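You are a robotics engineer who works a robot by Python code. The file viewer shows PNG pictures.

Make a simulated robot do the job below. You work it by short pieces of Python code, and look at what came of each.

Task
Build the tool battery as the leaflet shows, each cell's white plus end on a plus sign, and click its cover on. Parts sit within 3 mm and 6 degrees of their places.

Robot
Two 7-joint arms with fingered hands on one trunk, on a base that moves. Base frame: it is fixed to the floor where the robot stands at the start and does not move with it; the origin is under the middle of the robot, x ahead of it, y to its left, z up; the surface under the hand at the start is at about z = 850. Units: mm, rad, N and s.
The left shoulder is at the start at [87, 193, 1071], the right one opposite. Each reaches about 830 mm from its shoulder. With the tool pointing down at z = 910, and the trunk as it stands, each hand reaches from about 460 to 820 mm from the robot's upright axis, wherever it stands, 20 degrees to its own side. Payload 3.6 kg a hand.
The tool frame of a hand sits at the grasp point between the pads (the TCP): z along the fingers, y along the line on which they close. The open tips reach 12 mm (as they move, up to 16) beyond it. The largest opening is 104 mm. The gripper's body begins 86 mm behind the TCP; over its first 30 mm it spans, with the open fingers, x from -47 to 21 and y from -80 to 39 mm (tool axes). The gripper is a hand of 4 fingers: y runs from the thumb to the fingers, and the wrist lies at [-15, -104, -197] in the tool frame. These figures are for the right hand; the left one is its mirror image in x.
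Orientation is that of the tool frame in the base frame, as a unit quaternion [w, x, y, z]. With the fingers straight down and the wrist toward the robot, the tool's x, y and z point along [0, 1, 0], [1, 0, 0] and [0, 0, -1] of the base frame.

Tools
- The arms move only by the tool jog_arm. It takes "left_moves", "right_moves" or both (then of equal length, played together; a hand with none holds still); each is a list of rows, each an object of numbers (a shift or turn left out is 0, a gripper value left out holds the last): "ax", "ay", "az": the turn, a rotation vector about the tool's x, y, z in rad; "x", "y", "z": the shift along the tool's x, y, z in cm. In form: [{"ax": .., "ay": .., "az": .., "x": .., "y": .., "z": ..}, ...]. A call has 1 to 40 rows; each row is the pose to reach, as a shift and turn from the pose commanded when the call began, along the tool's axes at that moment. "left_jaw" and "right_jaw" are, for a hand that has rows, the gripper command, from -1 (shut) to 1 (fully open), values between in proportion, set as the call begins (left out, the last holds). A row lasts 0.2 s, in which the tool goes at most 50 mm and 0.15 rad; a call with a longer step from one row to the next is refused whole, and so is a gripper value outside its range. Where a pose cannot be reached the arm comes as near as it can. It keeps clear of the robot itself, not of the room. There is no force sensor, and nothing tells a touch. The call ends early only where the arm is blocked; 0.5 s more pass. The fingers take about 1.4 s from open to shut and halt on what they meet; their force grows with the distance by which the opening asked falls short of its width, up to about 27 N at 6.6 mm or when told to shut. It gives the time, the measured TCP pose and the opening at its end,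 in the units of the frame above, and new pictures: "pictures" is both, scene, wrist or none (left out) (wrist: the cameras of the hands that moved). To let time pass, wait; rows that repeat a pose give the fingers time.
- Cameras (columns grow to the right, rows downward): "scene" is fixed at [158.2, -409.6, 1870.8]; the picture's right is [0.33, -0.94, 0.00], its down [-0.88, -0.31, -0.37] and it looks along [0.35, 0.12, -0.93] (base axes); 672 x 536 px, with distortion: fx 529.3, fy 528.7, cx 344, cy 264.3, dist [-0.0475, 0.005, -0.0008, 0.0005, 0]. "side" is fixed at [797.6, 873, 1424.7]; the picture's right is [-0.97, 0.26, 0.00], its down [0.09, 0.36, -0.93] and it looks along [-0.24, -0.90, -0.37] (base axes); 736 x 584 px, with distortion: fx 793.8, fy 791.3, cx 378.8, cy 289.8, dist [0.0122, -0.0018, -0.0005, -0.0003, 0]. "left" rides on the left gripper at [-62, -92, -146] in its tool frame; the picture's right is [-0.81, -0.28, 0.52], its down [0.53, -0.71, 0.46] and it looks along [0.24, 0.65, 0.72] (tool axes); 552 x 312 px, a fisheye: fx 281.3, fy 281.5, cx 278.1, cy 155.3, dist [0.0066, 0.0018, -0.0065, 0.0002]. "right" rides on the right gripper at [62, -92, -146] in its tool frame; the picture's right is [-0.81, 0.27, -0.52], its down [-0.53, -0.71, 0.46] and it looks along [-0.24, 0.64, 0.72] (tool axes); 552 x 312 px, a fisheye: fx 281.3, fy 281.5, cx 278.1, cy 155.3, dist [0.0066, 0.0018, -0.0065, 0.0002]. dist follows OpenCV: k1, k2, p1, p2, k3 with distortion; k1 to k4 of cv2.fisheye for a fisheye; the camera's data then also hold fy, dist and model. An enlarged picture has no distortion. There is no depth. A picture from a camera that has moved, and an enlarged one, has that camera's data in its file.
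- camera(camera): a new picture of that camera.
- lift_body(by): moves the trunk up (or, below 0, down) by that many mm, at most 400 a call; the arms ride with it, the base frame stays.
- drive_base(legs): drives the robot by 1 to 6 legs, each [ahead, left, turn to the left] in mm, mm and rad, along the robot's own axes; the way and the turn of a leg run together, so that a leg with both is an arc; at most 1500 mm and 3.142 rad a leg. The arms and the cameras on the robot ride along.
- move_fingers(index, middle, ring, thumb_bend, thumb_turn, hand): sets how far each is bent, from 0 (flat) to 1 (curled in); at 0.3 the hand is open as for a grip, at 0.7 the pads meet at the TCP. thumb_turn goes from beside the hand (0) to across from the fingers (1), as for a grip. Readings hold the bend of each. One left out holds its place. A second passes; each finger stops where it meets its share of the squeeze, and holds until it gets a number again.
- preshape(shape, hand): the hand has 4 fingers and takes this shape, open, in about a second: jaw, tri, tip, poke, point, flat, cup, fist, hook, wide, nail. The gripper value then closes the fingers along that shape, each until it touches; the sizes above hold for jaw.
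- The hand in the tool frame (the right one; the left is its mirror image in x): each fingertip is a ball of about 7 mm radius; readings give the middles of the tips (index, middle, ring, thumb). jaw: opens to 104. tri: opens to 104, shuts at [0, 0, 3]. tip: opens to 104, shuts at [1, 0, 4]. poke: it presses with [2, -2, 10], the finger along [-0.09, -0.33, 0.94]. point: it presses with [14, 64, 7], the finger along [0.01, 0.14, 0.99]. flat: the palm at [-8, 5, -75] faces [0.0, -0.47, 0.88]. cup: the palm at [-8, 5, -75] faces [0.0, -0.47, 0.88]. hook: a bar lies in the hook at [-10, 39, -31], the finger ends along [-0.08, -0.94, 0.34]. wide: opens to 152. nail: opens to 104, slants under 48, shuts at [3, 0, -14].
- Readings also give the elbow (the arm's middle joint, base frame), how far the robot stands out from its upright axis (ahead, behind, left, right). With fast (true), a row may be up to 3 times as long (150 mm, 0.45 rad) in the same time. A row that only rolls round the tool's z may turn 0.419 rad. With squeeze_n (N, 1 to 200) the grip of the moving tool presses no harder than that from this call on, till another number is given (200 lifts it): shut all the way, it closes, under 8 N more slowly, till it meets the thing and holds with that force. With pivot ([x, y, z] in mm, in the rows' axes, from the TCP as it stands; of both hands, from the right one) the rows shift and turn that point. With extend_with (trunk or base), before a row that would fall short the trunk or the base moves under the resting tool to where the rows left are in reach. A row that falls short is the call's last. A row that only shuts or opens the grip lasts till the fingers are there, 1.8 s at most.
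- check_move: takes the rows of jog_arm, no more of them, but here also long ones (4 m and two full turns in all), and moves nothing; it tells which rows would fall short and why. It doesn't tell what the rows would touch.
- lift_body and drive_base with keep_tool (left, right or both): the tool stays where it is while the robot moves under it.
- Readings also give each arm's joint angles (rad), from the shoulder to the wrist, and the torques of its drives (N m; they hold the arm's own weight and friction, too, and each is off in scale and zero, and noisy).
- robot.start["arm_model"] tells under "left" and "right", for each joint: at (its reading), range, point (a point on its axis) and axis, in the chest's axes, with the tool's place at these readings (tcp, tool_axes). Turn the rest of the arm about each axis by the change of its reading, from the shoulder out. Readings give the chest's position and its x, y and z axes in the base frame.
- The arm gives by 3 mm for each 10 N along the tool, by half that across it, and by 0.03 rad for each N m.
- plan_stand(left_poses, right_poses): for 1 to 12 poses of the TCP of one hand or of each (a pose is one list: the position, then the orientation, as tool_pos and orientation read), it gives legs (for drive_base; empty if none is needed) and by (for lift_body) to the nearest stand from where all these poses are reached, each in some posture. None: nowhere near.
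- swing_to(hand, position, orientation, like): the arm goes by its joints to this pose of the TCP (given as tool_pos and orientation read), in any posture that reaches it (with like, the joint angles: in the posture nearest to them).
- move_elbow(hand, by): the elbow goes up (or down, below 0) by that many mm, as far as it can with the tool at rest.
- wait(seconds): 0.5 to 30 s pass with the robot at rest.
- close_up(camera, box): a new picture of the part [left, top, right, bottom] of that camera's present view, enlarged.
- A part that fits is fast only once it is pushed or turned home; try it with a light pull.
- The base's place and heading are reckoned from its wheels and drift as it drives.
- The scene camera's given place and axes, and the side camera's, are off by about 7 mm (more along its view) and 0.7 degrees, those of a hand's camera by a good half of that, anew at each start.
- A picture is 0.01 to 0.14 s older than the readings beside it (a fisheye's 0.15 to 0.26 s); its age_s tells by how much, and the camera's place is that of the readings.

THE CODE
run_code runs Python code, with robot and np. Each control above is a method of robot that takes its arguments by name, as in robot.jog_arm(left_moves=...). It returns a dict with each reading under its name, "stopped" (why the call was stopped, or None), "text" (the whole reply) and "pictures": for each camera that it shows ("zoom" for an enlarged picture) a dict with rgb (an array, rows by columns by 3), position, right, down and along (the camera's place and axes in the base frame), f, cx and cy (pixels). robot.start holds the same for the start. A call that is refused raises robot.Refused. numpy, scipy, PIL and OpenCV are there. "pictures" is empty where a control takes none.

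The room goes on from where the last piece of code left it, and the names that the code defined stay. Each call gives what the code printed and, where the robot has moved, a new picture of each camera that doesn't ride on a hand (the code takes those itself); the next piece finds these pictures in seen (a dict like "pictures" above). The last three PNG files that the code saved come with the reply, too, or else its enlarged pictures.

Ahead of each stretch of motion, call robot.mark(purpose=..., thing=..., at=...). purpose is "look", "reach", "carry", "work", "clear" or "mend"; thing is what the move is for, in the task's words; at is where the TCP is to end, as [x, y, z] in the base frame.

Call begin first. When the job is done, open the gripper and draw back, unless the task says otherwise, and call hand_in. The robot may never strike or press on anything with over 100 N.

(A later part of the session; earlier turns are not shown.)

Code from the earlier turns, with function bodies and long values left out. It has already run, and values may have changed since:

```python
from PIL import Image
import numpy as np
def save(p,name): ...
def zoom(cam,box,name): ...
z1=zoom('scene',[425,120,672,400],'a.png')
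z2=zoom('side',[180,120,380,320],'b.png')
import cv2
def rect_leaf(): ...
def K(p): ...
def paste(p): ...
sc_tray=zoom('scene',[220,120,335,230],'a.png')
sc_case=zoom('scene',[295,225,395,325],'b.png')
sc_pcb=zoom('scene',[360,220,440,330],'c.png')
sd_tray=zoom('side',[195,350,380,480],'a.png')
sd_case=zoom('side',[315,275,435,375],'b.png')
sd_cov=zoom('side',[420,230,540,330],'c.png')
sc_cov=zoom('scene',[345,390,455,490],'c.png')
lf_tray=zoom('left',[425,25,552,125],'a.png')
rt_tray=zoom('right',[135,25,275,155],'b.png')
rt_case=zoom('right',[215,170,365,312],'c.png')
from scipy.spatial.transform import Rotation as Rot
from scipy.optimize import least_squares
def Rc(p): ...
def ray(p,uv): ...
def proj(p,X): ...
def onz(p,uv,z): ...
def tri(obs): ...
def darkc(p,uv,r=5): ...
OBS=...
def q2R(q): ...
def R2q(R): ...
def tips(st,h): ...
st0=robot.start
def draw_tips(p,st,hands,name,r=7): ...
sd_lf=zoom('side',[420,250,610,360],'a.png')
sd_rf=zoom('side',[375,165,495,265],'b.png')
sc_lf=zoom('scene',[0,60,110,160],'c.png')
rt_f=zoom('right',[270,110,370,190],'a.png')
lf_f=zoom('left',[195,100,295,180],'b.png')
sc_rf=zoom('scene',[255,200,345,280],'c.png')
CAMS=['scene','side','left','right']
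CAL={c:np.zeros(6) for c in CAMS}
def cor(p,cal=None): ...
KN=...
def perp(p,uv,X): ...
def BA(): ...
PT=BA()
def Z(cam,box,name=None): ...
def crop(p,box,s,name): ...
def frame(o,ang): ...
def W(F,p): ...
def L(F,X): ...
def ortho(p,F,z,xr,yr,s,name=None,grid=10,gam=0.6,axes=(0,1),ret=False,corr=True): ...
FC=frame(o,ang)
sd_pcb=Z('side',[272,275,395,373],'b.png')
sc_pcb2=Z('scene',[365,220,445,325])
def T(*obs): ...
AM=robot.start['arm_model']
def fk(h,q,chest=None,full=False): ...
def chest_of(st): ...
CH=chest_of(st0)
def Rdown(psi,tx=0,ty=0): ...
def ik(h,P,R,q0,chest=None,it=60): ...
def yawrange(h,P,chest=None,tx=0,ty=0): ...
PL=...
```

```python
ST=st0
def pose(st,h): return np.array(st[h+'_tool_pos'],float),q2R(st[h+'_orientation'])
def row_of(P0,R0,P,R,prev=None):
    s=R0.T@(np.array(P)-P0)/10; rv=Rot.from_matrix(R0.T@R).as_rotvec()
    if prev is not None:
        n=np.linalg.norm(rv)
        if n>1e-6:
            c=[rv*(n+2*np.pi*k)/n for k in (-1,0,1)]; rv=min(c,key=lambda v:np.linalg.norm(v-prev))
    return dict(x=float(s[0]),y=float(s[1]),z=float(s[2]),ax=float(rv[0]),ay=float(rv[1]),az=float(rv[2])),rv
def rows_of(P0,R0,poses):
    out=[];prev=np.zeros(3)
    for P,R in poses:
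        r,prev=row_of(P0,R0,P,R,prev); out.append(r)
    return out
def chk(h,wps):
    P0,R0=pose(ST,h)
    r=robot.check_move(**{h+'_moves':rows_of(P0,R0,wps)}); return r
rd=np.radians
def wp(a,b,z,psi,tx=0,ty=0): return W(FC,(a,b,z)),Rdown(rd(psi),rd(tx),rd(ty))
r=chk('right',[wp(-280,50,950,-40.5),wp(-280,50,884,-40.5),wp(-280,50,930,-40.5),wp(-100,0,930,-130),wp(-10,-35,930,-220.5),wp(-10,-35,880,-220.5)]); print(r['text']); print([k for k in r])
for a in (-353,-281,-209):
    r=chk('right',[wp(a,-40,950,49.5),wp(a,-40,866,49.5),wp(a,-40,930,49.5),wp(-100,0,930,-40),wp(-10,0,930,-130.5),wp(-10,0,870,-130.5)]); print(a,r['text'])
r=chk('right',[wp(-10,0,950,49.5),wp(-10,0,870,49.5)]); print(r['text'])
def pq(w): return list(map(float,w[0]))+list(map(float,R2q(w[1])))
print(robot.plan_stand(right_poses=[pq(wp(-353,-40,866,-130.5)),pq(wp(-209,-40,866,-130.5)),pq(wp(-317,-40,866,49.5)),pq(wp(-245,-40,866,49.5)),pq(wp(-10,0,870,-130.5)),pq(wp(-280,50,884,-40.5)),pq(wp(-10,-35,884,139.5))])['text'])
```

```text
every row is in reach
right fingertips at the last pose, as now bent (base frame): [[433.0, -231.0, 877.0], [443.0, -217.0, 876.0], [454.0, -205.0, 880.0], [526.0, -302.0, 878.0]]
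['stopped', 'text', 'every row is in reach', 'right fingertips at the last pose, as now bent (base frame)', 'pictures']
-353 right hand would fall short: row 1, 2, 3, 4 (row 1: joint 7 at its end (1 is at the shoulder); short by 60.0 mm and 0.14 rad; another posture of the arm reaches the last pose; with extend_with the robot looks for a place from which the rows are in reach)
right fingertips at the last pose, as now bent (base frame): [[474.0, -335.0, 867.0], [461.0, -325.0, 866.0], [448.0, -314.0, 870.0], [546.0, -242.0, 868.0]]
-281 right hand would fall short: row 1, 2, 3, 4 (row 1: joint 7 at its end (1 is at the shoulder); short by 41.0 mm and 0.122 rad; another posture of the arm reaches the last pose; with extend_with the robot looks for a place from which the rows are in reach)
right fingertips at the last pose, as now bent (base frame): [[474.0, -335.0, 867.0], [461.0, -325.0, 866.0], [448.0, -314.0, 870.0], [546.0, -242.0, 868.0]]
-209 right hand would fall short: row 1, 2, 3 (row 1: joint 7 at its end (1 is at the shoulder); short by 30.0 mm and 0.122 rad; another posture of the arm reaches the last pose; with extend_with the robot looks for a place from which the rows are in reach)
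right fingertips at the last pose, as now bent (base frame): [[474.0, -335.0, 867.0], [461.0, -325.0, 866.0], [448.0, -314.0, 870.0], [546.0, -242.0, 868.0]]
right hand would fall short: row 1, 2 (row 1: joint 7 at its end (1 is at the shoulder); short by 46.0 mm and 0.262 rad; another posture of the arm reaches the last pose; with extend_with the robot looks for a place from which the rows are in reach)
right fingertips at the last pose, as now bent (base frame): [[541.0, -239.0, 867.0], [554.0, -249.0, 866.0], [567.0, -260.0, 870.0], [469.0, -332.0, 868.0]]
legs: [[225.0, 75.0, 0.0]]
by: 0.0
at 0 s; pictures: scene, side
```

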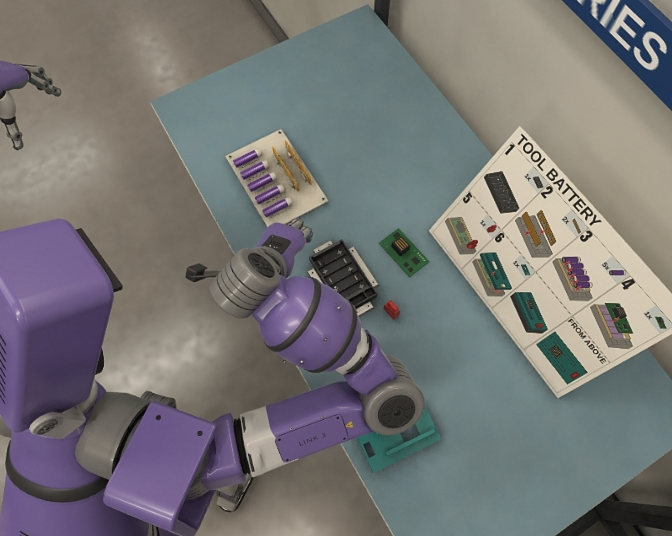

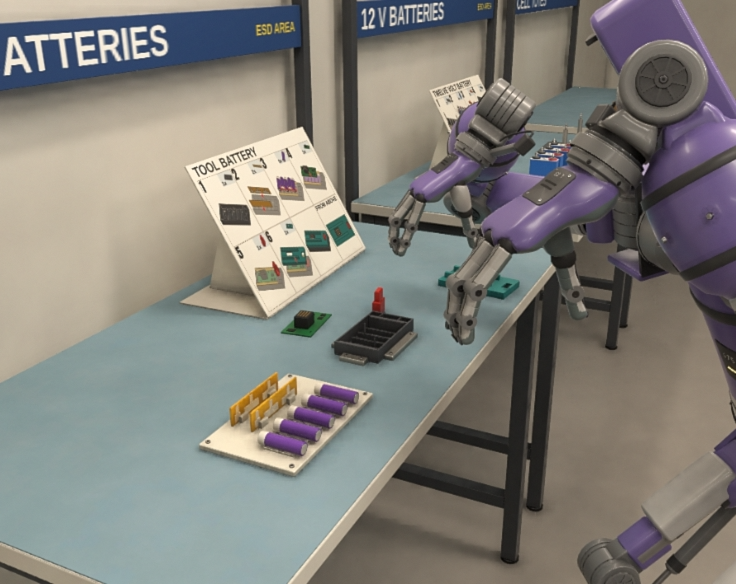

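```python
sc0=dict(robot.camera(camera='scene')['pictures']['scene']); sc0['cam']='scene'
def undist(p,uv):
    Kk=np.array([[p['f'],0,p['cx']],[0,p['fy'],p['cy']],[0,0,1.]]); pt=np.array([[uv]],float)
    n=(cv2.fisheye.undistortPoints(pt,Kk,np.array(p['dist'])) if p.get('model')=='fisheye' else cv2.undistortPoints(pt,Kk,np.array(p['dist'])))[0,0]
    return n*p['f']+[p['cx'],p['cy']]
for uv in [(152,103),(392,534),(367,5),(430,231),(557,397)]: print(uv,L(FC,onz(cor(sc0),undist(sc0,uv),852)))
print('robot',L(FC,(0,0,0)))
def chest_at(a,b,th):
    P=W(FC,(a,b,0)); Rz=Rot.from_euler('z',rd(th)).as_matrix(); return P+Rz@CH[0],Rz@CH[1]
def track(h,seq,chest,th):
    q=np.array(st0[h+'_joint angles']); P,R=fk(h,q,chest); cur=np.array(list(L(FC,P))+[th]); out=[]
    lo,hi=np.array(AM[h]['range']).T
    for s in seq:
        s=np.array(s,float); n=int(max(np.linalg.norm(s[:3]-cur[:3])/40,abs(s[3]-cur[3])/10,1)); worst=0
        for t in np.linspace(0,1,n+1)[1:]:
            w=cur+(s-cur)*t; q,e=ik(h,*wp(*w),q,chest,25); worst=max(worst,e)
        cur=s; out.append((s.tolist(),q.round(2).tolist(),round(e,3),round(worst,3)))
    return out
seqL=[(-280,50,884,-40.5),(-10,35,880,-40.5),(-280,18,884,-40.5),(-10,-35,880,139.5),(-353,-40,868,49.5),(-54,0,880,49.5),(-317,-40,868,49.5),(-32,0,880,-130.5),(-245,-40,868,49.5),(12,0,880,-130.5),(-209,-40,868,49.5),(34,0,880,49.5)]
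seqR=[(2,140,868,-32.5),(-22,0,888,-40.5),(111,47,890,-32.5),(58,0,893,-130.5),(325,-70,865,-136.5),(0,0,885,-40.5)]
for a,b,th in [(101,-572,-40.5),(0,-572,-40.5)]:
    print('stand',a,b,th)
    for x in track('left',seqL,chest_at(a,b,th),th): print('  L',x)
    for x in track('right',seqR,chest_at(a,b,th),th): print('  R',x)
```

```text
(152, 103) [-621.24 -166.94  852.  ]
(392, 534) [ 457.17 -169.19  852.  ]
(367, 5) [-627.42  443.87  852.  ]
(430, 231) [  0.63 217.47 852.  ]
(557, 397) [418.67 232.32 852.  ]
robot [ 101.1  -572.26    0.  ]
stand 101 -572 -40.5
  L ([-280.0, 50.0, 884.0, -40.5], [1.64, 1.05, -0.76, 1.51, 1.09, -1.26, 0.31], np.float64(0.0), np.float64(0.0))
  L ([-10.0, 35.0, 880.0, -40.5], [1.74, 0.58, -0.97, 1.79, 0.73, -1.61, 0.92], np.float64(0.0), np.float64(0.0))
  L ([-280.0, 18.0, 884.0, -40.5], [1.57, 1.16, -0.74, 1.66, 1.13, -1.24, 0.38], np.float64(0.0), np.float64(0.0))
  L ([-10.0, -35.0, 880.0, 139.5], [2.12, -0.09, -2.57, 0.03, 2.6, -2.01, 3.0], np.float64(0.429), np.float64(0.429))
  L ([-353.0, -40.0, 868.0, 49.5], [2.18, 0.36, -2.55, 0.03, 1.93, -1.58, 1.27], np.float64(0.383), np.float64(0.481))
  L ([-54.0, 0.0, 880.0, 49.5], [2.19, -0.28, -2.57, 0.03, 1.94, -1.91, 1.79], np.float64(0.295), np.float64(0.411))
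  L ([-317.0, -40.0, 868.0, 49.5], [2.18, 0.28, -2.56, 0.03, 1.93, -1.64, 1.33], np.float64(0.412), np.float64(0.421))
  L ([-32.0, 0.0, 880.0, -130.5], [2.18, 0.1, -2.1, 0.03, 2.75, -1.76, -1.6], np.float64(0.265), np.float64(0.628))
  L ([-245.0, -40.0, 868.0, 49.5], [2.17, 0.12, -2.57, 0.03, 1.92, -1.75, 1.46], np.float64(0.449), np.float64(0.651))
  L ([12.0, 0.0, 880.0, -130.5], [2.18, 0.01, -2.11, 0.03, 2.76, -1.71, -1.53], np.float64(0.27), np.float64(0.656))
  L ([-209.0, -40.0, 868.0, 49.5], [2.17, 0.04, -2.57, 0.03, 1.92, -1.8, 1.53], np.float64(0.457), np.float64(0.66))
  L ([34.0, 0.0, 880.0, 49.5], [2.19, -0.4, -2.57, 0.03, 2.0, -1.94, 1.91], np.float64(0.218), np.float64(0.437))
  R ([2.0, 140.0, 868.0, -32.5], [2.01, -0.17, -1.15, 0.67, -2.41, 1.2, -2.46], np.float64(0.0), np.float64(0.0))
  R ([-22.0, 0.0, 888.0, -40.5], [1.92, -0.02, -1.21, 1.46, -2.52, 1.72, -1.91], np.float64(0.0), np.float64(0.001))
  R ([111.0, 47.0, 890.0, -32.5], [1.88, 0.36, -1.12, 1.61, -2.38, 1.54, -2.22], np.float64(0.0), np.float64(0.0))
  R ([58.0, 0.0, 893.0, -130.5], [2.33, -0.29, -1.84, 0.74, -1.61, 2.01, -0.65], np.float64(0.0), np.float64(0.001))
  R ([325.0, -70.0, 865.0, -136.5], [2.42, 0.64, -1.93, 1.81, -1.64, 1.93, -0.37], np.float64(0.0), np.float64(0.0))
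  R ([0.0, 0.0, 885.0, -40.5], [2.4, 0.08, -1.81, 1.54, -1.99, 1.31, -1.57], np.float64(0.0), np.float64(0.0))
stand 0 -572 -40.5
  L ([-280.0, 50.0, 884.0, -40.5], [1.68, 0.93, -0.84, 1.69, 0.95, -1.37, 0.58], np.float64(0.0), np.float64(0.0))
  L ([-10.0, 35.0, 880.0, -40.5], [1.81, 0.32, -1.07, 1.66, 0.64, -1.67, 1.04], np.float64(0.0), np.float64(0.0))
  L ([-280.0, 18.0, 884.0, -40.5], [1.62, 1.01, -0.82, 1.83, 0.97, -1.39, 0.65], np.float64(0.0), np.float64(0.0))
  L ([-10.0, -35.0, 880.0, 139.5], [2.19, -0.19, -2.57, 0.15, 2.7, -2.01, 3.0], np.float64(0.516), np.float64(0.516))
  L ([-353.0, -40.0, 868.0, 49.5], [2.23, 0.08, -2.57, 0.03, 1.89, -2.01, 1.48], np.float64(0.536), np.float64(0.536))
  L ([-54.0, 0.0, 880.0, 49.5], [2.22, -0.4, -2.57, 0.03, 2.04, -2.01, 1.91], np.float64(0.231), np.float64(0.501))
  L ([-317.0, -40.0, 868.0, 49.5], [2.07, -0.4, -2.57, 0.03, 1.66, -2.01, 1.9], np.float64(0.815), np.float64(0.815))
  L ([-32.0, 0.0, 880.0, -130.5], [2.23, -0.4, -2.57, 0.03, 2.86, -1.53, -1.17], np.float64(0.529), np.float64(0.817))
  L ([-245.0, -40.0, 868.0, 49.5], [2.1, -0.4, -2.57, 0.03, 1.75, -2.01, 1.9], np.float64(0.627), np.float64(0.747))
  L ([12.0, 0.0, 880.0, -130.5], [2.33, -0.4, -2.57, 0.03, 2.86, -2.01, -1.24], np.float64(0.729), np.float64(1.01))
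  L ([-209.0, -40.0, 868.0, 49.5], [2.11, -0.4, -2.57, 0.03, 1.8, -2.01, 1.9], np.float64(0.54), np.float64(0.997))
  L ([34.0, 0.0, 880.0, 49.5], [2.25, -0.4, -2.57, 0.03, 2.18, -2.01, 1.93], np.float64(0.348), np.float64(0.44))
  R ([2.0, 140.0, 868.0, -32.5], [1.92, 0.15, -1.09, 1.05, -2.4, 1.3, -2.48], np.float64(0.001), np.float64(0.001))
  R ([-22.0, 0.0, 888.0, -40.5], [1.84, 0.27, -1.12, 1.75, -2.49, 1.76, -1.98], np.float64(0.0), np.float64(0.001))
  R ([111.0, 47.0, 890.0, -32.5], [1.8, 0.6, -1.0, 1.73, -2.3, 1.5, -2.37], np.float64(0.0), np.float64(0.0))
  R ([58.0, 0.0, 893.0, -130.5], [2.35, 0.09, -1.8, 1.2, -1.64, 2.01, -0.55], np.float64(0.0), np.float64(0.001))
  R ([325.0, -70.0, 865.0, -136.5], [2.42, 0.9, -1.93, 1.83, -1.82, 1.92, -0.61], np.float64(0.0), np.float64(0.0))
  R ([0.0, 0.0, 885.0, -40.5], [2.41, 0.39, -1.82, 1.79, -2.05, 1.28, -1.62], np.float64(0.0), np.float64(0.0))
at 0 s; pictures: none, as the robot has not moved
```

```python
def rotm(ax,t):
    x,y,z=ax;c,s=np.cos(t),np.sin(t);C=1-c
    return np.array([[c+x*x*C,x*y*C-z*s,x*z*C+y*s],[y*x*C+z*s,c+y*y*C,y*z*C-x*s],[z*x*C-y*s,z*y*C+x*s,c+z*z*C]])
MM={h:(np.array(AM[h]['axis'])/np.linalg.norm(AM[h]['axis'],axis=1)[:,None],np.array(AM[h]['point']),np.array(AM[h]['at']),np.array(AM[h]['tcp']),np.array(AM[h]['tool_axes']).T) for h in AM}
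def fk(h,q,chest=None,full=False):
    A,Pp,at,tcp,ta=MM[h]; cp,cR=chest if chest is not None else CH
    R=cR.copy(); t=cp.copy(); pts=np.zeros((7,3));axs=np.zeros((7,3))
    for i in range(7):
        pts[i]=R@Pp[i]+t; axs[i]=R@A[i]; R=R@rotm(A[i],q[i]-at[i]); t=pts[i]-R@Pp[i]
    if full: return R@tcp+t,R@ta,pts,axs
    return R@tcp+t,R@ta
def yr(h,abz,chest,th):
    P=W(FC,abz); q0=np.array(st0[h+'_joint angles'])
    s0=-40.5; q0,e=ik(h,P,Rdown(rd(s0)),q0,chest,100); res=[]
    if e>5e-3: return 'no'
    for sg in (-1,1):
        q=q0.copy(); last=0
        for d in range(10,300,10):
            q2,e=ik(h,P,Rdown(rd(s0+sg*d)),q,chest,25)
            if e>5e-3: break
            q=q2; last=sg*d
        res.append(last)
    return tuple(res)
PLc={'strip':(-280,50,885),'c1':(-353,-40,868),'c5':(-209,-40,868),'caseL':(-54,0,880),'caseR':(58,0,890),'pcb':(2,140,868),'latch':(111,47,890),'cover':(325,-70,865)}
print('yaw ranges relative to the bench normal; need +-90 for cells')
for a,b,th in [(101,-572,-40.5),(101,-520,-40.5),(50,-520,-40.5),(0,-520,-40.5),(101,-572,-60),(50,-520,-60),(-100,-520,0),(-150,-520,-10),(-200,-520,-20),(-100,-572,20)]:
    ch=chest_at(a,b,th); print('stand',a,b,th)
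    for h in ('left','right'): print('   ',h,{k:yr(h,v,ch,th) for k,v in PLc.items()})
```

```text
yaw ranges relative to the bench normal; need +-90 for cells
stand 101 -572 -40.5
    left {'strip': (-70, 130), 'c1': (-100, 170), 'c5': (-190, 150), 'caseL': (-190, 140), 'caseR': (-160, 130), 'pcb': (-70, 70), 'latch': (-110, 90), 'cover': (-120, 20)}
    right {'strip': 'no', 'c1': 'no', 'c5': 'no', 'caseL': (-40, 60), 'caseR': (-100, 50), 'pcb': (-10, 30), 'latch': (-90, 40), 'cover': (-290, 30)}
stand 101 -520 -40.5
    left {'strip': (-110, 160), 'c1': (-170, 170), 'c5': (-210, 130), 'caseL': (-220, 130), 'caseR': (-220, 130), 'pcb': (-90, 90), 'latch': (-150, 120), 'cover': (-140, 20)}
    right {'strip': 'no', 'c1': 'no', 'c5': 'no', 'caseL': (-50, 60), 'caseR': (-140, 60), 'pcb': (-40, 40), 'latch': (-120, 50), 'cover': (-290, 40)}
stand 50 -520 -40.5
    left {'strip': (-130, 170), 'c1': (-180, 150), 'c5': (-220, 130), 'caseL': (-220, 130), 'caseR': (-220, 130), 'pcb': (-90, 80), 'latch': (-140, 90), 'cover': 'no'}
    right {'strip': 'no', 'c1': 'no', 'c5': (0, 70), 'caseL': (-80, 60), 'caseR': (-290, 60), 'pcb': (-60, 40), 'latch': (-140, 50), 'cover': (-290, 30)}
stand 0 -520 -40.5
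    left {'strip': (-170, 160), 'c1': (-200, 140), 'c5': (-230, 120), 'caseL': (-220, 130), 'caseR': (-180, 120), 'pcb': (-90, 70), 'latch': (-120, 60), 'cover': 'no'}
    right {'strip': 'no', 'c1': 'no', 'c5': (-20, 70), 'caseL': (-130, 60), 'caseR': (-290, 50), 'pcb': (-70, 40), 'latch': (-290, 40), 'cover': (-290, 20)}
stand 101 -572 -60
    left {'strip': (-90, 160), 'c1': (-130, 180), 'c5': (-200, 130), 'caseL': (-220, 120), 'caseR': (-230, 120), 'pcb': (-100, 100), 'latch': (-170, 140), 'cover': (-180, 90)}
    right {'strip': 'no', 'c1': 'no', 'c5': 'no', 'caseL': 'no', 'caseR': (-30, 40), 'pcb': 'no', 'latch': (-40, 30), 'cover': (-290, 30)}
stand 50 -520 -60
    left {'strip': (-180, 150), 'c1': (-130, 190), 'c5': (-220, 110), 'caseL': (-240, 100), 'caseR': (-250, 110), 'pcb': (-130, 130), 'latch': (-220, 120), 'cover': (-180, 60)}
    right {'strip': 'no', 'c1': 'no', 'c5': 'no', 'caseL': (-10, 50), 'caseR': (-70, 50), 'pcb': 'no', 'latch': (-80, 40), 'cover': (-290, 30)}
stand -100 -520 0
    left {'strip': (-60, 50), 'c1': (-100, 110), 'c5': (-110, 50), 'caseL': 'no', 'caseR': 'no', 'pcb': 'no', 'latch': 'no', 'cover': 'no'}
    right {'strip': (-280, 70), 'c1': (-260, 90), 'c5': (-260, 80), 'caseL': 'no', 'caseR': 'no', 'pcb': (-290, 30), 'latch': (-290, 20), 'cover': 'no'}
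stand -150 -520 -10
    left {'strip': (-80, 60), 'c1': (-150, 150), 'c5': (-130, 70), 'caseL': 'no', 'caseR': 'no', 'pcb': 'no', 'latch': 'no', 'cover': 'no'}
    right {'strip': (-280, 70), 'c1': (-270, 80), 'c5': (-270, 70), 'caseL': (-290, 50), 'caseR': (-290, 30), 'pcb': (-290, 30), 'latch': (-290, 20), 'cover': 'no'}
stand -200 -520 -20
    left {'strip': (-100, 80), 'c1': (-210, 140), 'c5': (-150, 80), 'caseL': 'no', 'caseR': 'no', 'pcb': 'no', 'latch': 'no', 'cover': 'no'}
    right {'strip': (-290, 60), 'c1': (-280, 80), 'c5': (-280, 70), 'caseL': (-290, 40), 'caseR': (-290, 20), 'pcb': (-150, 20), 'latch': (-290, 10), 'cover': 'no'}
stand -100 -572 20
    left {'strip': 'no', 'c1': 'no', 'c5': 'no', 'caseL': 'no', 'caseR': 'no', 'pcb': 'no', 'latch': 'no', 'cover': 'no'}
    right {'strip': (-290, 60), 'c1': (-260, 80), 'c5': (-280, 60), 'caseL': (-290, 40), 'caseR': 'no', 'pcb': (-160, 20), 'latch': (-290, 0), 'cover': 'no'}
at 0 s; pictures: none, as the robot has not moved
```

```python
robot.mark(purpose='reach',thing='contact strip',at=[float(v) for v in W(FC,(-222,-7,1138))])
ST=robot.drive_base(legs=[[69,31,-0.707]])
print(ST['text'])
for h in ('left','right'): print(L(FC,ST[h+'_tool_pos']))
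print(L(FC,ST['robot x, y, heading'][:2]+[0]))
pl=robot.camera(camera='left')['pictures']['left']; save(pl,'a.png')
pr=robot.camera(camera='right')['pictures']['right']; save(pr,'b.png')
```

```text
time: 2.6
left_tool_pos: [644.0, -113.7, 1138.6]
left_orientation: [0.001, 0.905, 0.425, 0.0]
left_grip_width: 103.7
left_shape: jaw
left_bend: [0.3, 0.3, 0.3, 0.3, 0.97]
left_fingertips: [[-5.8, 58.0, 2.8], [10.5, 59.2, 4.5], [27.8, 60.8, -0.5], [-0.3, -58.6, 1.9]]
left_joint angles: [2.229, 0.888, -0.693, 1.759, 1.264, -2.011, 0.642]
left_joint torques: [15.03, -0.27, 6.89, -0.31, -0.34, 0.85, 0.14]
left_elbow: [571.4, 141.8, 1106.9]
right_tool_pos: [270.5, -426.4, 1043.2]
right_orientation: [0.0, 0.905, 0.426, 0.0]
right_grip_width: 103.4
right_shape: jaw
right_bend: [0.3, 0.3, 0.3, 0.3, 0.97]
right_fingertips: [[6.4, 57.9, 2.4], [-10.5, 58.7, 3.2], [-28.4, 59.0, 0.1], [0.0, -59.3, 1.7]]
right_joint angles: [1.974, 0.979, -0.611, 2.328, -1.761, 2.009, -2.053]
right_joint torques: [10.97, 1.63, 3.38, -0.85, -0.6, -0.38, 0.02]
right_elbow: [2.3, -510.5, 1059.0]
trunk travel left (down, up): [-300.0, 236.0]
robot x, y, heading: [73.6, 6.9, -0.689]
stands out: [590.0, 284.0, 502.0, 518.0]
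chest position: [129.6, -39.0, 1081.1]
chest axes: [[0.6361, -0.5277, -0.563], [0.6384, 0.7697, -0.0001], [0.4334, -0.3593, 0.8265]]
[-230.68   -8.72 1138.6 ]
[ 249.67  -89.65 1043.2 ]
[  48.06 -520.78    0.  ]
at 3 s; pictures: scene, side, a.png, b.png
```

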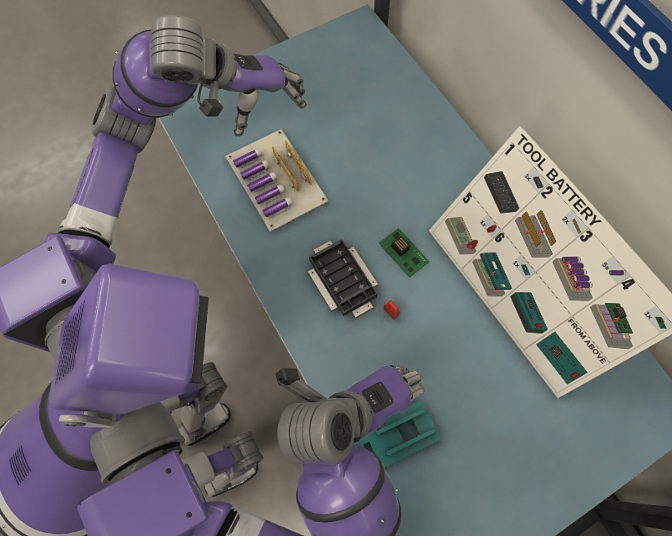

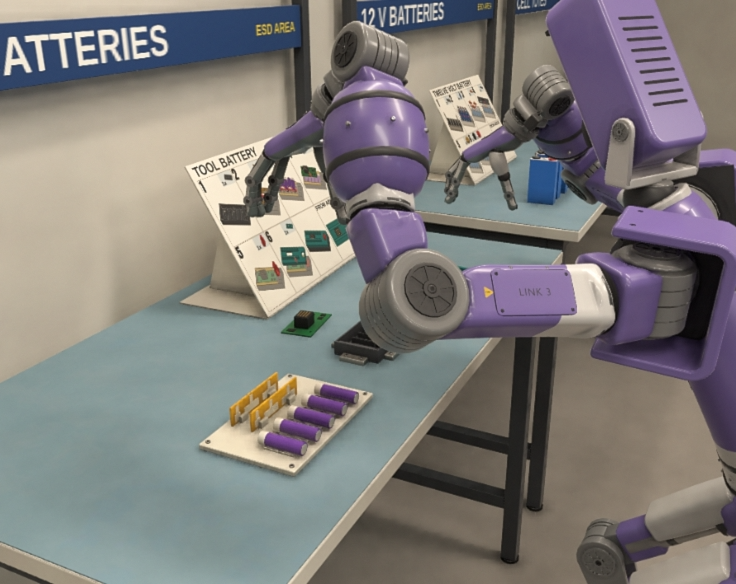

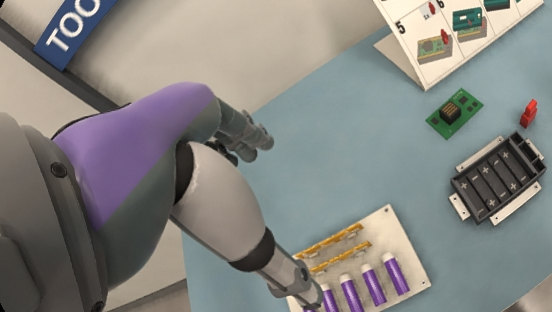

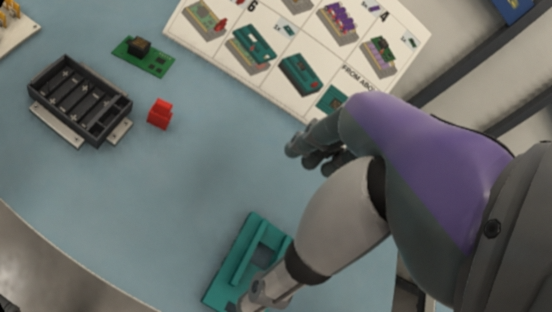

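```python
st1=ST
for p in (z1,sc_tray,sc_case,sc_pcb,sc_cov,sc_lf,sc_rf,z2,sd_tray,sd_case,sd_cov,sd_lf,sd_rf,lf_tray,lf_f,rt_tray,rt_case,rt_f): p['old']=True
ODO=np.zeros(3)
OC=np.array([500.,-290,0])
def odo(X,od=None):
    od=ODO if od is None else od
    Rz=rotm((0,0,1),od[2]); return (np.array(X)-OC)@Rz.T+OC+[od[0],od[1],0]
def cor(p,cal=None,od=None):
    od=ODO if od is None else od
    c=(cal or CAL)[p['cam']]; R=Rc(p); U,_,Vt=np.linalg.svd(R); R=U@Vt
    R2=R@Rot.from_rotvec(c[3:]).as_matrix(); pos=np.array(p['position'])+R@c[:3]
    if p.get('old') or p['cam'] in ('scene','side'):
        R2=rotm((0,0,1),od[2])@R2; pos=odo(pos,od)
    q=dict(p); q['position']=pos; q['right'],q['down'],q['along']=R2.T; return q
l_case=Z('left',[440,120,552,232]); r_case=Z('right',[20,45,145,160]); s_case=Z('scene',[295,232,395,325]); l_tray=Z('left',[330,195,447,312])
s_tray=Z('scene',[220,125,335,238])
SCREW={'F_ln':(-79.4,-12.8,860),'F_lf':(-79.4,13.3,860),'F_nl':(-41.6,-48,860),'F_fl':(-41.6,48.4,860),'F_nr':(41,-48,860),'F_fr':(41,48.4,860),'F_rn':(79,-12.8,860),'F_rf':(79,13.3,860)}
for k in ('T_nl','T_fl','T_fr','T_nr'): SCREW[k]=tuple(L(FC,PT[k]))
def mark(p,pts,name,s=1.5):
    im=cv2.resize(p['rgb'],None,fx=s,fy=s,interpolation=cv2.INTER_CUBIC)
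    for k,uv in pts.items():
        u,v=(np.array(uv)+.5)*s-.5
        if abs(u)<1e4 and abs(v)<1e4:
            cv2.drawMarker(im,(int(round(u)),int(round(v))),(255,0,0),cv2.MARKER_CROSS,9,1); cv2.putText(im,str(k),(int(u)+6,int(v)-6),0,0.4,(255,255,0),1,cv2.LINE_AA)
    if name: Image.fromarray(im).save(name)
    return im
for p,n in ((l_case,'a.png'),(r_case,'b.png'),(s_case,'c.png')):
    mark(p,{k:proj(cor(p),W(FC,v)) for k,v in SCREW.items()},n)
```

```text
at 3 s; pictures: a.png, b.png, c.png
```

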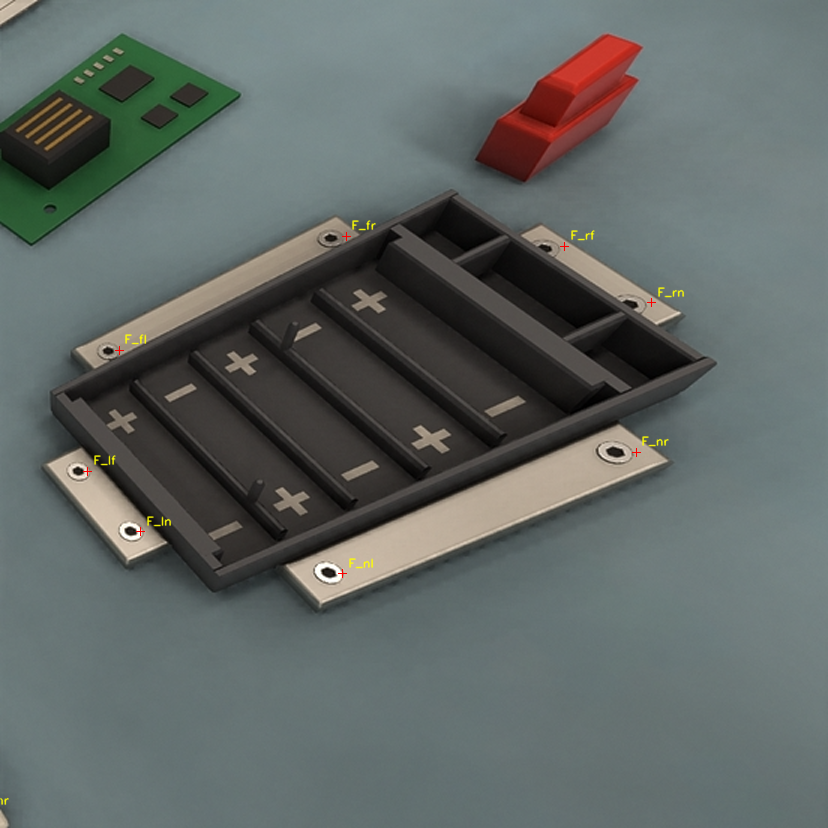

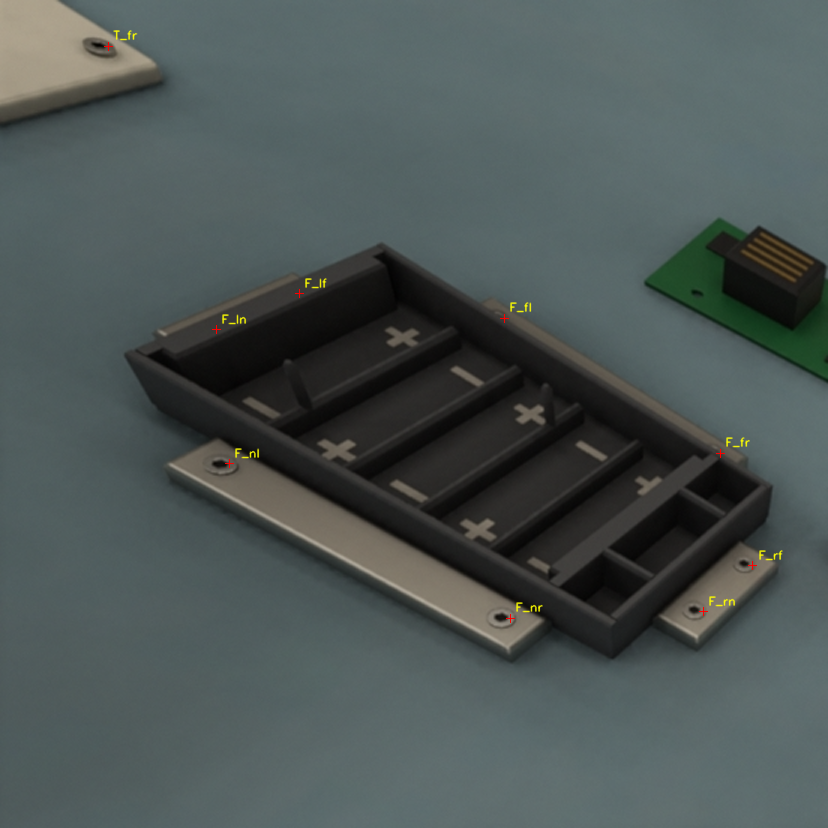

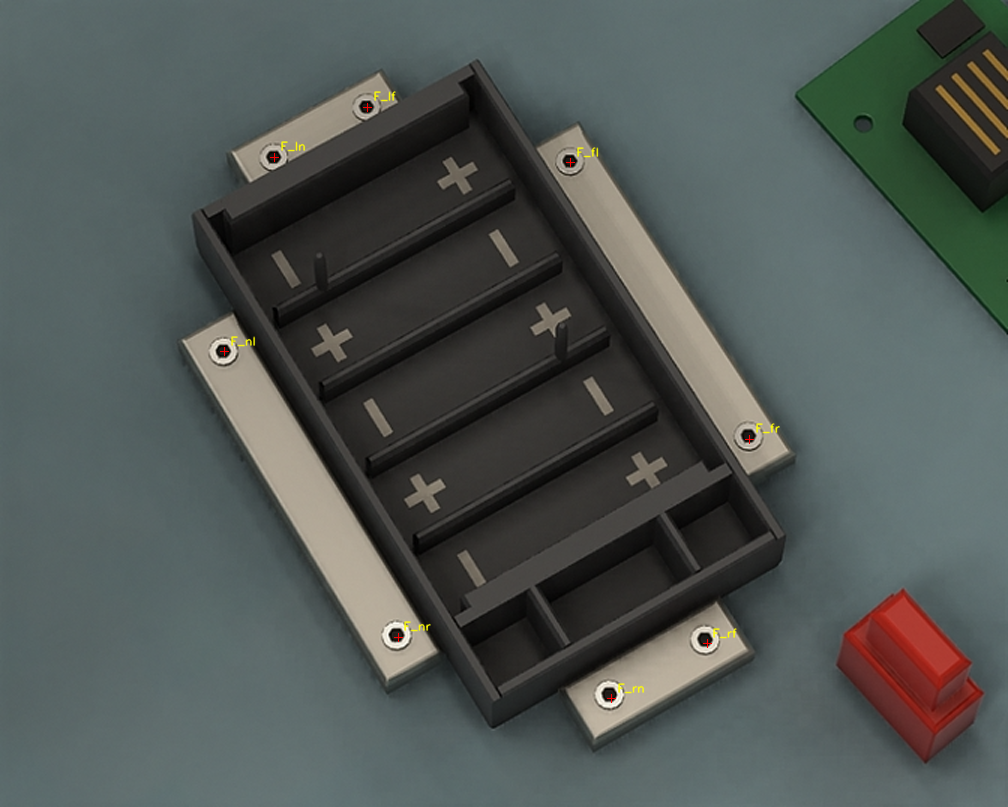

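```python
def find_mark(p,c,kind,rng=5,s=10):
    im,xs,ys=ortho(p,FC,c[2],(c[0]-rng-7,c[0]+rng+7),(c[1]-rng-7,c[1]+rng+7),s,ret=True)
    g=im.astype(np.float32).mean(2)
    if kind=='screw':
        n=int(2.7*s); yy,xx=np.mgrid[-n:n+1,-n:n+1]/s; r=np.hypot(xx,yy); t=(r>1.55).astype(np.float32); m=(r<2.7).astype(np.float32)
    else:
        n=int(6*s); yy,xx=np.mgrid[-n:n+1,-n:n+1]/s
        t=((abs(xx)<5)&(abs(yy)<1.3))
        if kind=='plus': t=t|((abs(yy)<5)&(abs(xx)<1.3))
        t=t.astype(np.float32); m=cv2.dilate(t,np.ones((2*s+1,2*s+1)))
    t=cv2.GaussianBlur(t,(0,0),2)
    R=cv2.matchTemplate(g,t,cv2.TM_CCOEFF_NORMED,mask=m); R[~np.isfinite(R)]=-1
    R[R>1.001]=-1
    j,i=np.unravel_index(R.argmax(),R.shape)
    q=(xs[i+n],ys[j+n],c[2]); return proj(cor(p),W(FC,q)),float(R.max()),np.array(q)
MK={k:(v,'screw') for k,v in SCREW.items()}
for i in range(5):
    a=-54.2+22*i; MK['p%d'%i]=((a,24.2 if i%2==0 else -23.8,854.8),'plus'); MK['m%d'%i]=((a,-23.8 if i%2==0 else 24.2,854.8),'minus')
def addobs(p,keys,thr=0.85,rng=5,verbose=True):
    for k in keys:
        c,kind=MK[k]; uv0=proj(cor(p),W(FC,c)); h,w=p['rgb'].shape[:2]
        if not(8<uv0[0]<w-8 and 8<uv0[1]<h-8): continue
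        uv,sc,q=find_mark(p,c,kind,rng)
        if verbose: print(k,'%.2f'%sc,(q-c)[:2].round(1),end='; ')
        if sc>thr:
            OBS[k]=[o for o in OBS.get(k,[]) if o[0] is not p]+[(p,uv)]
    if verbose: print()
CK=[k for k in MK if k[0]!='T']; TK=[k for k in MK if k[0]=='T']
for p in (s_case,l_case,r_case,rt_case,sd_case): print(p['cam']); addobs(p,CK+TK)
for p in (s_tray,l_tray,rt_tray,lf_tray,sd_tray): print(p['cam']); addobs(p,TK)
```

```text
scene
F_ln 0.93 [-0.1 -0.2]; F_lf 0.93 [-0.2 -0.2]; F_nl 0.92 [-0.3 -0.2]; F_fl 0.93 [-0.5  0.1]; F_nr 0.92 [-0.7 -0.1]; F_fr 0.94 [-0.8  0.2]; F_rn 0.91 [-1.1  0.1]; F_rf 0.93 [-1.2  0.1]; p0 0.97 [-0.3 -0.1]; m0 0.97 [-0.2 -0.2]; p1 0.97 [-0.1 -0.2]; m1 0.98 [-0.2 -0.1]; p2 0.81 [-0.1 -0.1]; m2 0.98 [ 0.1 -0.1]; p3 0.97 [ 0.2 -0.1]; m3 0.98 [ 0.1 -0. ]; p4 0.94 [ 0.2 -0. ]; m4 0.92 [ 0.1 -0.1]; 
left
F_ln 0.96 [-2.5  1.5]; F_lf 0.96 [-2.6  1.4]; F_nl 0.95 [-2.7  1.8]; F_fl 0.95 [-3.1  1.5]; F_nr 0.95 [-3.5  2.1]; F_fr 0.94 [-3.8  1.8]; F_rn 0.76 [-3.9  2.1]; F_rf 0.78 [-4.   1.9]; p0 0.97 [-3.1  1.4]; m0 0.95 [-2.9  1.6]; p1 0.98 [-3.   1.7]; m1 0.99 [-3.2  1.5]; p2 0.98 [-3.1  1.6]; m2 0.99 [-2.9  1.8]; p3 0.98 [-2.9  1.9]; m3 0.82 [-2.5  1.6]; p4 0.97 [-3.   1.8]; m4 0.98 [-2.9  2. ]; 
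right
F_ln 0.51 [-7.4  5.5]; F_lf 0.48 [-7.5 -5.7]; F_nl 0.97 [-1.1 -1.5]; F_fl 0.55 [4.4 5.5]; F_nr 0.98 [-1.8 -1.2]; F_fr 0.61 [-3.7 -5.1]; F_rn 0.96 [-2.5 -1.1]; F_rf 0.95 [-2.6 -1.1]; p0 0.95 [-1.2 -1.7]; m0 0.95 [-1.2 -1.6]; p1 0.93 [-1.  -1.5]; m1 0.96 [-1.2 -1.6]; p2 0.95 [-1.2 -1.6]; m2 0.97 [-0.8 -1.5]; p3 0.93 [-0.8 -1.3]; m3 0.97 [-1.  -1.5]; p4 0.81 [-1.2 -1.4]; m4 0.61 [-3.7 -1.4]; T_fr 0.93 [-1.  -1.9]; 
right
F_ln 0.97 [-0.1  0. ]; F_lf 0.96 [-0.1 -0. ]; F_nl 0.98 [-0.3 -0.1]; F_fl 0.51 [6.  6.5]; F_nr 0.52 [ 0.  -0.8]; F_fr 0.53 [-1.4  5.4]; F_rn 0.61 [-0.3  0.2]; F_rf 0.54 [ 7.  -7.1]; p0 0.97 [-0.5 -0.2]; m0 0.85 [-0.4 -0.3]; p1 0.79 [-0.3 -0.1]; m1 0.97 [-0.4 -0.2]; p2 0.97 [-0.3 -0.2]; m2 0.95 [-0.2 -0.3]; p3 0.79 [-0.1  0. ]; m3 0.64 [-3.  -0.2]; p4 0.34 [-4.5  6. ]; m4 0.46 [-6.  -2.6]; 
side
F_ln 0.81 [0.5 0.3]; F_lf 0.83 [0.5 0.3]; F_nl 0.87 [0.4 0.2]; F_fl 0.60 [3.2 1.4]; F_nr 0.88 [0.3 0.3]; F_fr 0.39 [-9.2 -8.9]; F_rn 0.52 [-2.1 -8.6]; F_rf 0.41 [ 8.6 -0.4]; p0 0.21 [4.7 2.4]; m0 0.20 [-0.4 -1.1]; p1 0.46 [5.7 3.8]; m1 0.30 [1.  3.1]; p2 0.41 [5.3 1.9]; m2 0.64 [-1.1  3.9]; p3 0.52 [5.9 4. ]; m3 0.34 [4.  2.1]; p4 0.34 [ 3.6 -0.7]; m4 0.65 [-5.6  3.9]; 
scene
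T_nl 0.91 [-0.5 -0.5]; T_fl 0.92 [-0.5 -0.4]; T_fr 0.94 [-0.2 -0.4]; T_nr 0.94 [-0.2 -0.4]; 
left
T_fr 0.98 [-2.1  0.8]; T_nr 0.94 [-1.8  1.6]; 
right
T_nl 0.94 [-0.3 -0. ]; T_fl 0.93 [-0.7  0.4]; T_fr 0.93 [-0.4  0.1]; T_nr 0.97 [-0.2  0.1]; 
left
T_nl 0.94 [0.  0.6]; T_fl 0.89 [0.3 0.9]; T_fr 0.93 [0.4 0.3]; T_nr 0.96 [0.2 0.4]; 
side
T_nl 0.94 [0.2 0.5]; T_fl 0.94 [0.5 0.6]; T_fr 0.92 [0.7 0.4]; T_nr 0.93 [0.7 0.5];
at 3 s; pictures: none, as the robot has not moved
```

```python
KNOLD=list(KN); KNNEW=[]
for k in ['S1a','S1b','S2a','S2b']: pass
LEVEL=[['T_nl','T_fl','T_fr','T_nr'],['S1a','S1b','S2a','S2b'],[k for k in MK if k[0]=='F'],['C_fl','C_nl','C_fr'],['P1','P2'],[k for k in MK if k[0] in 'pm']]
MANUAL=['S1a','S1b','S2a','S2b','C_fl','C_nl','C_fr','P1','P2']
def BA(verbose=True):
    global ODO
    keys=[k for k in OBS if len(OBS[k])>=2]
    pics=[]; 
    for k in keys:
        for p,uv in OBS[k]:
            if not any(p is q for q in pics): pics.append(p)
    for p,uv,X in KNOLD+KNNEW:
        if not any(p is q for q in pics): pics.append(p)
    idx=lambda p:[i for i,q in enumerate(pics) if q is p][0]
    oi=np.array([idx(p) for k in keys for p,uv in OBS[k]]); ok=np.array([j for j,k in enumerate(keys) for p,uv in OBS[k]]); ouv=np.array([uv for k in keys for p,uv in OBS[k]],float)
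    osg=np.array([0.6 if k in MANUAL else 0.2 for k in keys for p,uv in OBS[k]])
    # pose noise of each new hand-camera stand
    stands=[]
    for p in pics:
        if p['cam'] in('left','right'):
            key=(p['cam'],)+tuple(np.round(p['position'],1))
            if key not in stands: stands.append(key)
    sidx=[stands.index((p['cam'],)+tuple(np.round(p['position'],1))) if p['cam'] in('left','right') else -1 for p in pics]
    ns=len(stands); sc=np.array([1,1,1,1e-3,1e-3,1e-3])
    X0=np.array([tri([(cor(p),uv) for p,uv in OBS[k]])[0] for k in keys])
    fs=np.array([p['f'] for p in pics]); cs=np.array([(p['cx'],p['cy']) for p in pics])
    lev=[[keys.index(k) for k in g if k in keys] for g in LEVEL]
    def f(x):
        cal={c:x[6*i:6*i+6]*sc for i,c in enumerate(CAMS)}; od=x[24:27]*[1,1,1e-3]
        S=x[27:27+6*ns].reshape(-1,6); X=x[27+6*ns:].reshape(-1,3)
        cp=[cor(p,cal,od) for p in pics]; pos=np.array([q['position'] for q in cp]); Rs=np.array([Rc(q) for q in cp])
        pos2=pos.copy(); Rs2=Rs.copy()
        for i,s in enumerate(sidx):
            if s>=0: pos2[i]+=S[s,:3]; Rs2[i]=Rot.from_rotvec(S[s,3:]*1e-3).as_matrix()@Rs[i]
        r=[]
        for i,c in enumerate(CAMS):
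            s=1 if i<2 else .55
            r+=[x[6*i:6*i+3]/(np.array([5,5,12])*s),x[6*i+3:6*i+6]/(8*s)]
        r+=[x[24:27]/[10,10,20],(S/[.4,.4,.4,1,1,1]).ravel()]
        q=np.einsum('ni,nij->nj',X[ok]-pos2[oi],Rs2[oi]); e=(q[:,:2]/q[:,2:]-(ouv-cs[oi])/fs[oi,None])*q[:,2:]
        r.append((e/osg[:,None]).ravel())
        for p,uv,Xk in KNOLD: r.append(perp(cp[idx(p)],uv,odo(Xk,od))/1.0)
        for p,uv,Xk in KNNEW: r.append(perp(cp[idx(p)],uv,Xk)/1.0)
        for g in lev: z=X[g,2]; r.append((z-z.mean())/0.15)
        return np.concatenate(r)
    x0=np.concatenate([CAL[c]/sc for c in CAMS]+[ODO*[1,1,1e3],np.zeros(6*ns),X0.ravel()])
    s=least_squares(f,x0,loss='soft_l1',f_scale=2,max_nfev=25)
    for i,c in enumerate(CAMS):
        CAL[c]=s.x[6*i:6*i+6]*sc
        if verbose: print(c,s.x[6*i:6*i+6])
    ODO=s.x[24:27]*[1,1,1e-3]
    cov=np.linalg.inv(s.jac.T@s.jac); sd=np.sqrt(np.diag(cov))
    if verbose: print('odo',s.x[24:27],'cost',s.cost,len(s.fun),len(s.x),'sd pt',sd[27+6*ns:][:3]); print('stand errs',s.x[27:27+6*ns].reshape(-1,6))
    return {k:X for k,X in zip(keys,s.x[27+6*ns:].reshape(-1,3))}
def refit():
    global FC
    ks=[k for k in MK if k[0] in 'pm' and k in PT]
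    A=np.array([[-54.2+22*int(k[1]),24.0*(1 if MK[k][0][1]>0 else -1)] for k in ks]); B=np.array([PT[k][:2] for k in ks])
    Ac,Bc=A-A.mean(0),B-B.mean(0); an=np.arctan2((Ac[:,0]*Bc[:,1]-Ac[:,1]*Bc[:,0]).sum(),(Ac*Bc).sum())
    R2=rotm((0,0,1),an)[:2,:2]; oo=B.mean(0)-R2@A.mean(0); FC=frame([oo[0],oo[1],0],an); print('FC',oo,np.degrees(an))
    for k in MK:
        if k in PT: MK[k]=(tuple(L(FC,PT[k])),MK[k][1])
    return np.degrees(an)
import time; t=time.time()
PT=BA(); ANG=refit(); print(time.time()-t)
for k in PT: print(k,L(FC,PT[k]),tri([(cor(p),uv) for p,uv in OBS[k]])[1])
```

```text
scene [  2.71   6.55 -16.43  -2.31   5.15   8.88]
side [-2.87 -0.86 -4.49 -1.33 -3.17 -0.41]
left [-1.21  0.21 -1.39 -7.24 -5.02  2.84]
right [-0.8  -4.6   2.78  2.4  -2.78  5.25]
odo [1.18 1.27 2.28] cost 35.89010986826196 324 144 sd pt [1.17 0.87 0.91]
stand errs [[-0.27 -0.02 -0.04  0.26  0.58 -0.17]
 [ 0.36  0.15 -0.25  0.73 -0.49  1.17]
 [ 0.29 -0.17  0.06 -0.43 -0.51  0.11]
 [-0.29  0.17  0.34  0.16  0.62 -0.86]]
FC [ 502.24 -293.42] -130.30009039030836
4.391915798187256
T_nl [-382.07  -70.97  860.47] [0.1  0.43 0.31 0.71 0.43]
T_fl [-382.15   56.37  860.53] [0.1  0.36 0.43 0.83 0.54]
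T_fr [-179.6    56.21  860.49] [0.16 0.58 0.07 0.55 0.54 1.16 0.4 ]
T_nr [-179.49  -71.14  860.52] [0.28 0.6  0.39 1.1  0.44]
S1a [-337.23   18.19  887.85] [0.23 0.1  0.05 0.12]
S1b [-223.79   18.49  887.78] [1.19 0.99 0.77 0.74]
S2a [-337.18   50.45  887.86] [0.07 0.36 0.55 0.4 ]
S2b [-223.76   50.62  887.79] [0.51 0.63 0.69 0.73]
F_ln [-79.33 -13.02 859.53] [0.23 0.31 0.21 0.41 0.34]
F_lf [-79.34  13.15 859.47] [0.28 0.22 0.26 0.36 0.33]
F_nl [-41.69 -48.31 859.57] [0.39 0.12 0.63 0.69 0.44 0.24]
C_fl [-70.4   39.55 874.03] [0.4  0.33 0.62]
C_nl [-70.41 -39.28 874.08] [0.08 0.15 0.21]
C_fr [ 70.65  38.92 874.02] [0.2 0.2]
P1 [-43.19 -19.85 881.61] [0.04 0.04]
P2 [  0.74  20.36 881.63] [0.08 0.08]
F_fl [-41.81  48.31 859.55] [0.25 0.25]
F_nr [ 40.43 -48.35 859.59] [0.09 0.77 0.64 0.36]
F_fr [ 40.44  48.26 859.53] [0.31 0.31]
F_rn [ 78.   -13.12 859.53] [0.06 0.06]
F_rf [ 77.98  13.01 859.54] [0.02 0.02]
p0 [-54.46  24.05 853.98] [0.21 0.35 0.58 0.44]
m0 [-54.48 -24.07 854.02] [0.09 0.54 0.49]
p1 [-32.34 -24.02 853.96] [0.14 0.55 0.42]
m1 [-32.38  24.06 853.96] [0.26 0.37 0.55 0.43]
m2 [-10.13 -24.03 853.92] [0.21 0.45 0.62 0.4 ]
p3 [ 12.   -23.99 853.94] [0.18 0.57 0.39]
m3 [ 12.    24.03 853.96] [0.07 0.07]
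p4 [ 34.08  24.03 853.96] [0.37 0.37]
m4 [ 33.96 -24.06 853.99] [0.4 0.4]
p2 [-10.25  24.   853.98] [0.33 0.68 0.36]
at 3 s; pictures: none, as the robot has not moved
```

```python
from scipy.interpolate import PchipInterpolator
from scipy.spatial.transform import Slerp
def wp(a,b,z,yaw=0,tx=0,ty=0):
    # yaw in degrees from the bench normal (b axis)
    return W(FC,(a,b,z)),Rdown(rd(ANG+90+yaw),rd(tx),rd(ty))
def state(h,st=None):
    st=st or ST; P,R=pose(st,h); Rl=FC[1].T@R
    yaw=np.degrees(np.arctan2(Rl[1,1],Rl[0,1]))-90
    yaw=(yaw-YAW[h]+180)%360-180+YAW[h]
    rv=np.degrees(Rot.from_matrix(Rdown(rd(ANG+90+yaw)).T@R).as_rotvec())
    return np.array(list(L(FC,P))+[yaw,rv[0],rv[1]])
YAW={'left':0.,'right':0.}
def path(h,wps,v=200,w=0.6,vend=None,rnd=25,start=None):
    """waypoints (a,b,z,yaw,tx,ty) -> rows every 0.2 s, corners rounded, eased at both ends"""
    cur=state(h) if start is None else np.array(start,float)
    Q=np.array([cur]+[list(x)+[0]*(6-len(x)) for x in wps],float)
    wt=np.array([1,1,1]+[rd(1)*v/w]*3)
    pts=[Q[0]]
    for i in range(1,len(Q)-1):
        d0=Q[i-1]-Q[i]; d1=Q[i+1]-Q[i]; l0=np.linalg.norm(d0*wt); l1=np.linalg.norm(d1*wt)
        A=Q[i]+d0*min(0.45,rnd/max(l0,1e-6)); B=Q[i]+d1*min(0.45,rnd/max(l1,1e-6))
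        for t in np.linspace(0,1,9): pts.append((1-t)**2*A+2*t*(1-t)*Q[i]+t*t*B)
    pts.append(Q[-1]); pts=np.array(pts)
    d=np.diff(pts,axis=0); ds=np.maximum(np.linalg.norm(d[:,:3],axis=1),np.linalg.norm(d[:,3:],axis=1)*rd(1)*v/w)
    s=np.concatenate([[0],np.cumsum(ds+1e-9)]); S=s[-1]
    acc=v/0.5
    ss=np.linspace(0,S,400); vv=np.minimum(v,np.minimum(np.sqrt(2*acc*ss+4),np.sqrt(2*acc*0.6*(S-ss)+4)))
    tt=np.concatenate([[0],np.cumsum(np.diff(ss)/(0.5*(vv[1:]+vv[:-1])))]); n=max(1,int(np.ceil(tt[-1]/0.2)))
    si=np.interp(np.linspace(0,tt[-1],n+1)[1:],tt,ss)
    return np.array([np.interp(si,s,pts[:,k]) for k in range(6)]).T,cur
def mkrows(h,wps,**kw):
    Q,cur=path(h,wps,**kw); P0,R0=wp(*cur)
    return rows_of(P0,R0,[wp(*q) for q in Q]),Q
def show(h):
    print(h,'t',ST['time'],state(h),'w',ST[h+'_grip_width'],'q',ST[h+'_joint angles'],'stopped',ST['stopped'])
def go(h,wps,jaw=None,check=True,squeeze=None,hold=0,**kw):
    global ST
    rows,Q=mkrows(h,wps,**kw); rows+= [rows[-1]]*hold
    if check:
        c=robot.check_move(**{h+'_moves':rows})
        if not c['text'].startswith('every row'): print('NOT MOVED:',c['text']); return False
    a={h+'_moves':rows}
    if jaw is not None: a[h+'_jaw']=float(jaw)
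    if squeeze is not None: a['squeeze_n']=squeeze
    ST=robot.jog_arm(**a); YAW[h]=Q[-1][3]; print(len(rows),'rows',end=' '); show(h)
    if ST['stopped']: print(ST['text'])
    return True
def jw(w): return 2*w/104-1
def tipsL(h): return L(FC,tips(ST,h))
def mk(purpose,thing,abz): robot.mark(purpose=purpose,thing=thing,at=[float(x) for x in W(FC,abz[:3])])
print(state('left'),state('right'))
mk('reach','contact strip',(-283,50.3,885))
ST=robot.preshape(shape='tri',hand='left'); print(ST['left_fingertips'],ST['left_bend'])
go('left',[(-283,50.3,960),(-283,50.3,912)],jaw=jw(16))
print(ST['left_fingertips'],ST['left_bend']); print(tipsL('left'),ST['chest position'])
pl=robot.camera(camera='left')['pictures']['left']; save(pl,'a.png')
```

```text
[-228.76   -8.13 1138.6     0.61   -0.1    -0.05] [ 251.3   -90.73 1043.2     0.71    0.      0.  ]
[[-10.2, 57.6, 2.5], [9.5, 59.4, 3.3], [25.0, -7.2, -52.8], [-0.3, -58.6, 1.9]] [0.31, 0.3, 0.93, 0.3, 0.97]
10 rows left t 5.8 [-283.96   49.7   912.5     0.1     0.1     0.05] w 15.9 q [1.751, 1.175, -0.906, 1.833, 1.134, -1.33, 0.572] stopped None
[[-8.1, 14.9, 4.5], [9.1, 14.3, 3.5], [25.2, -7.5, -54.9], [0.2, -16.2, 3.2]] [0.64, 0.64, 0.95, 0.64, 1.0]
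[[-275.89   64.6   907.97]
 [-293.09   63.97  908.98]
 [-309.1    42.25  967.43]
 [-284.14   33.49  909.33]] [129.2, -39.1, 1078.5]
at 6 s; pictures: scene, side, a.png
```

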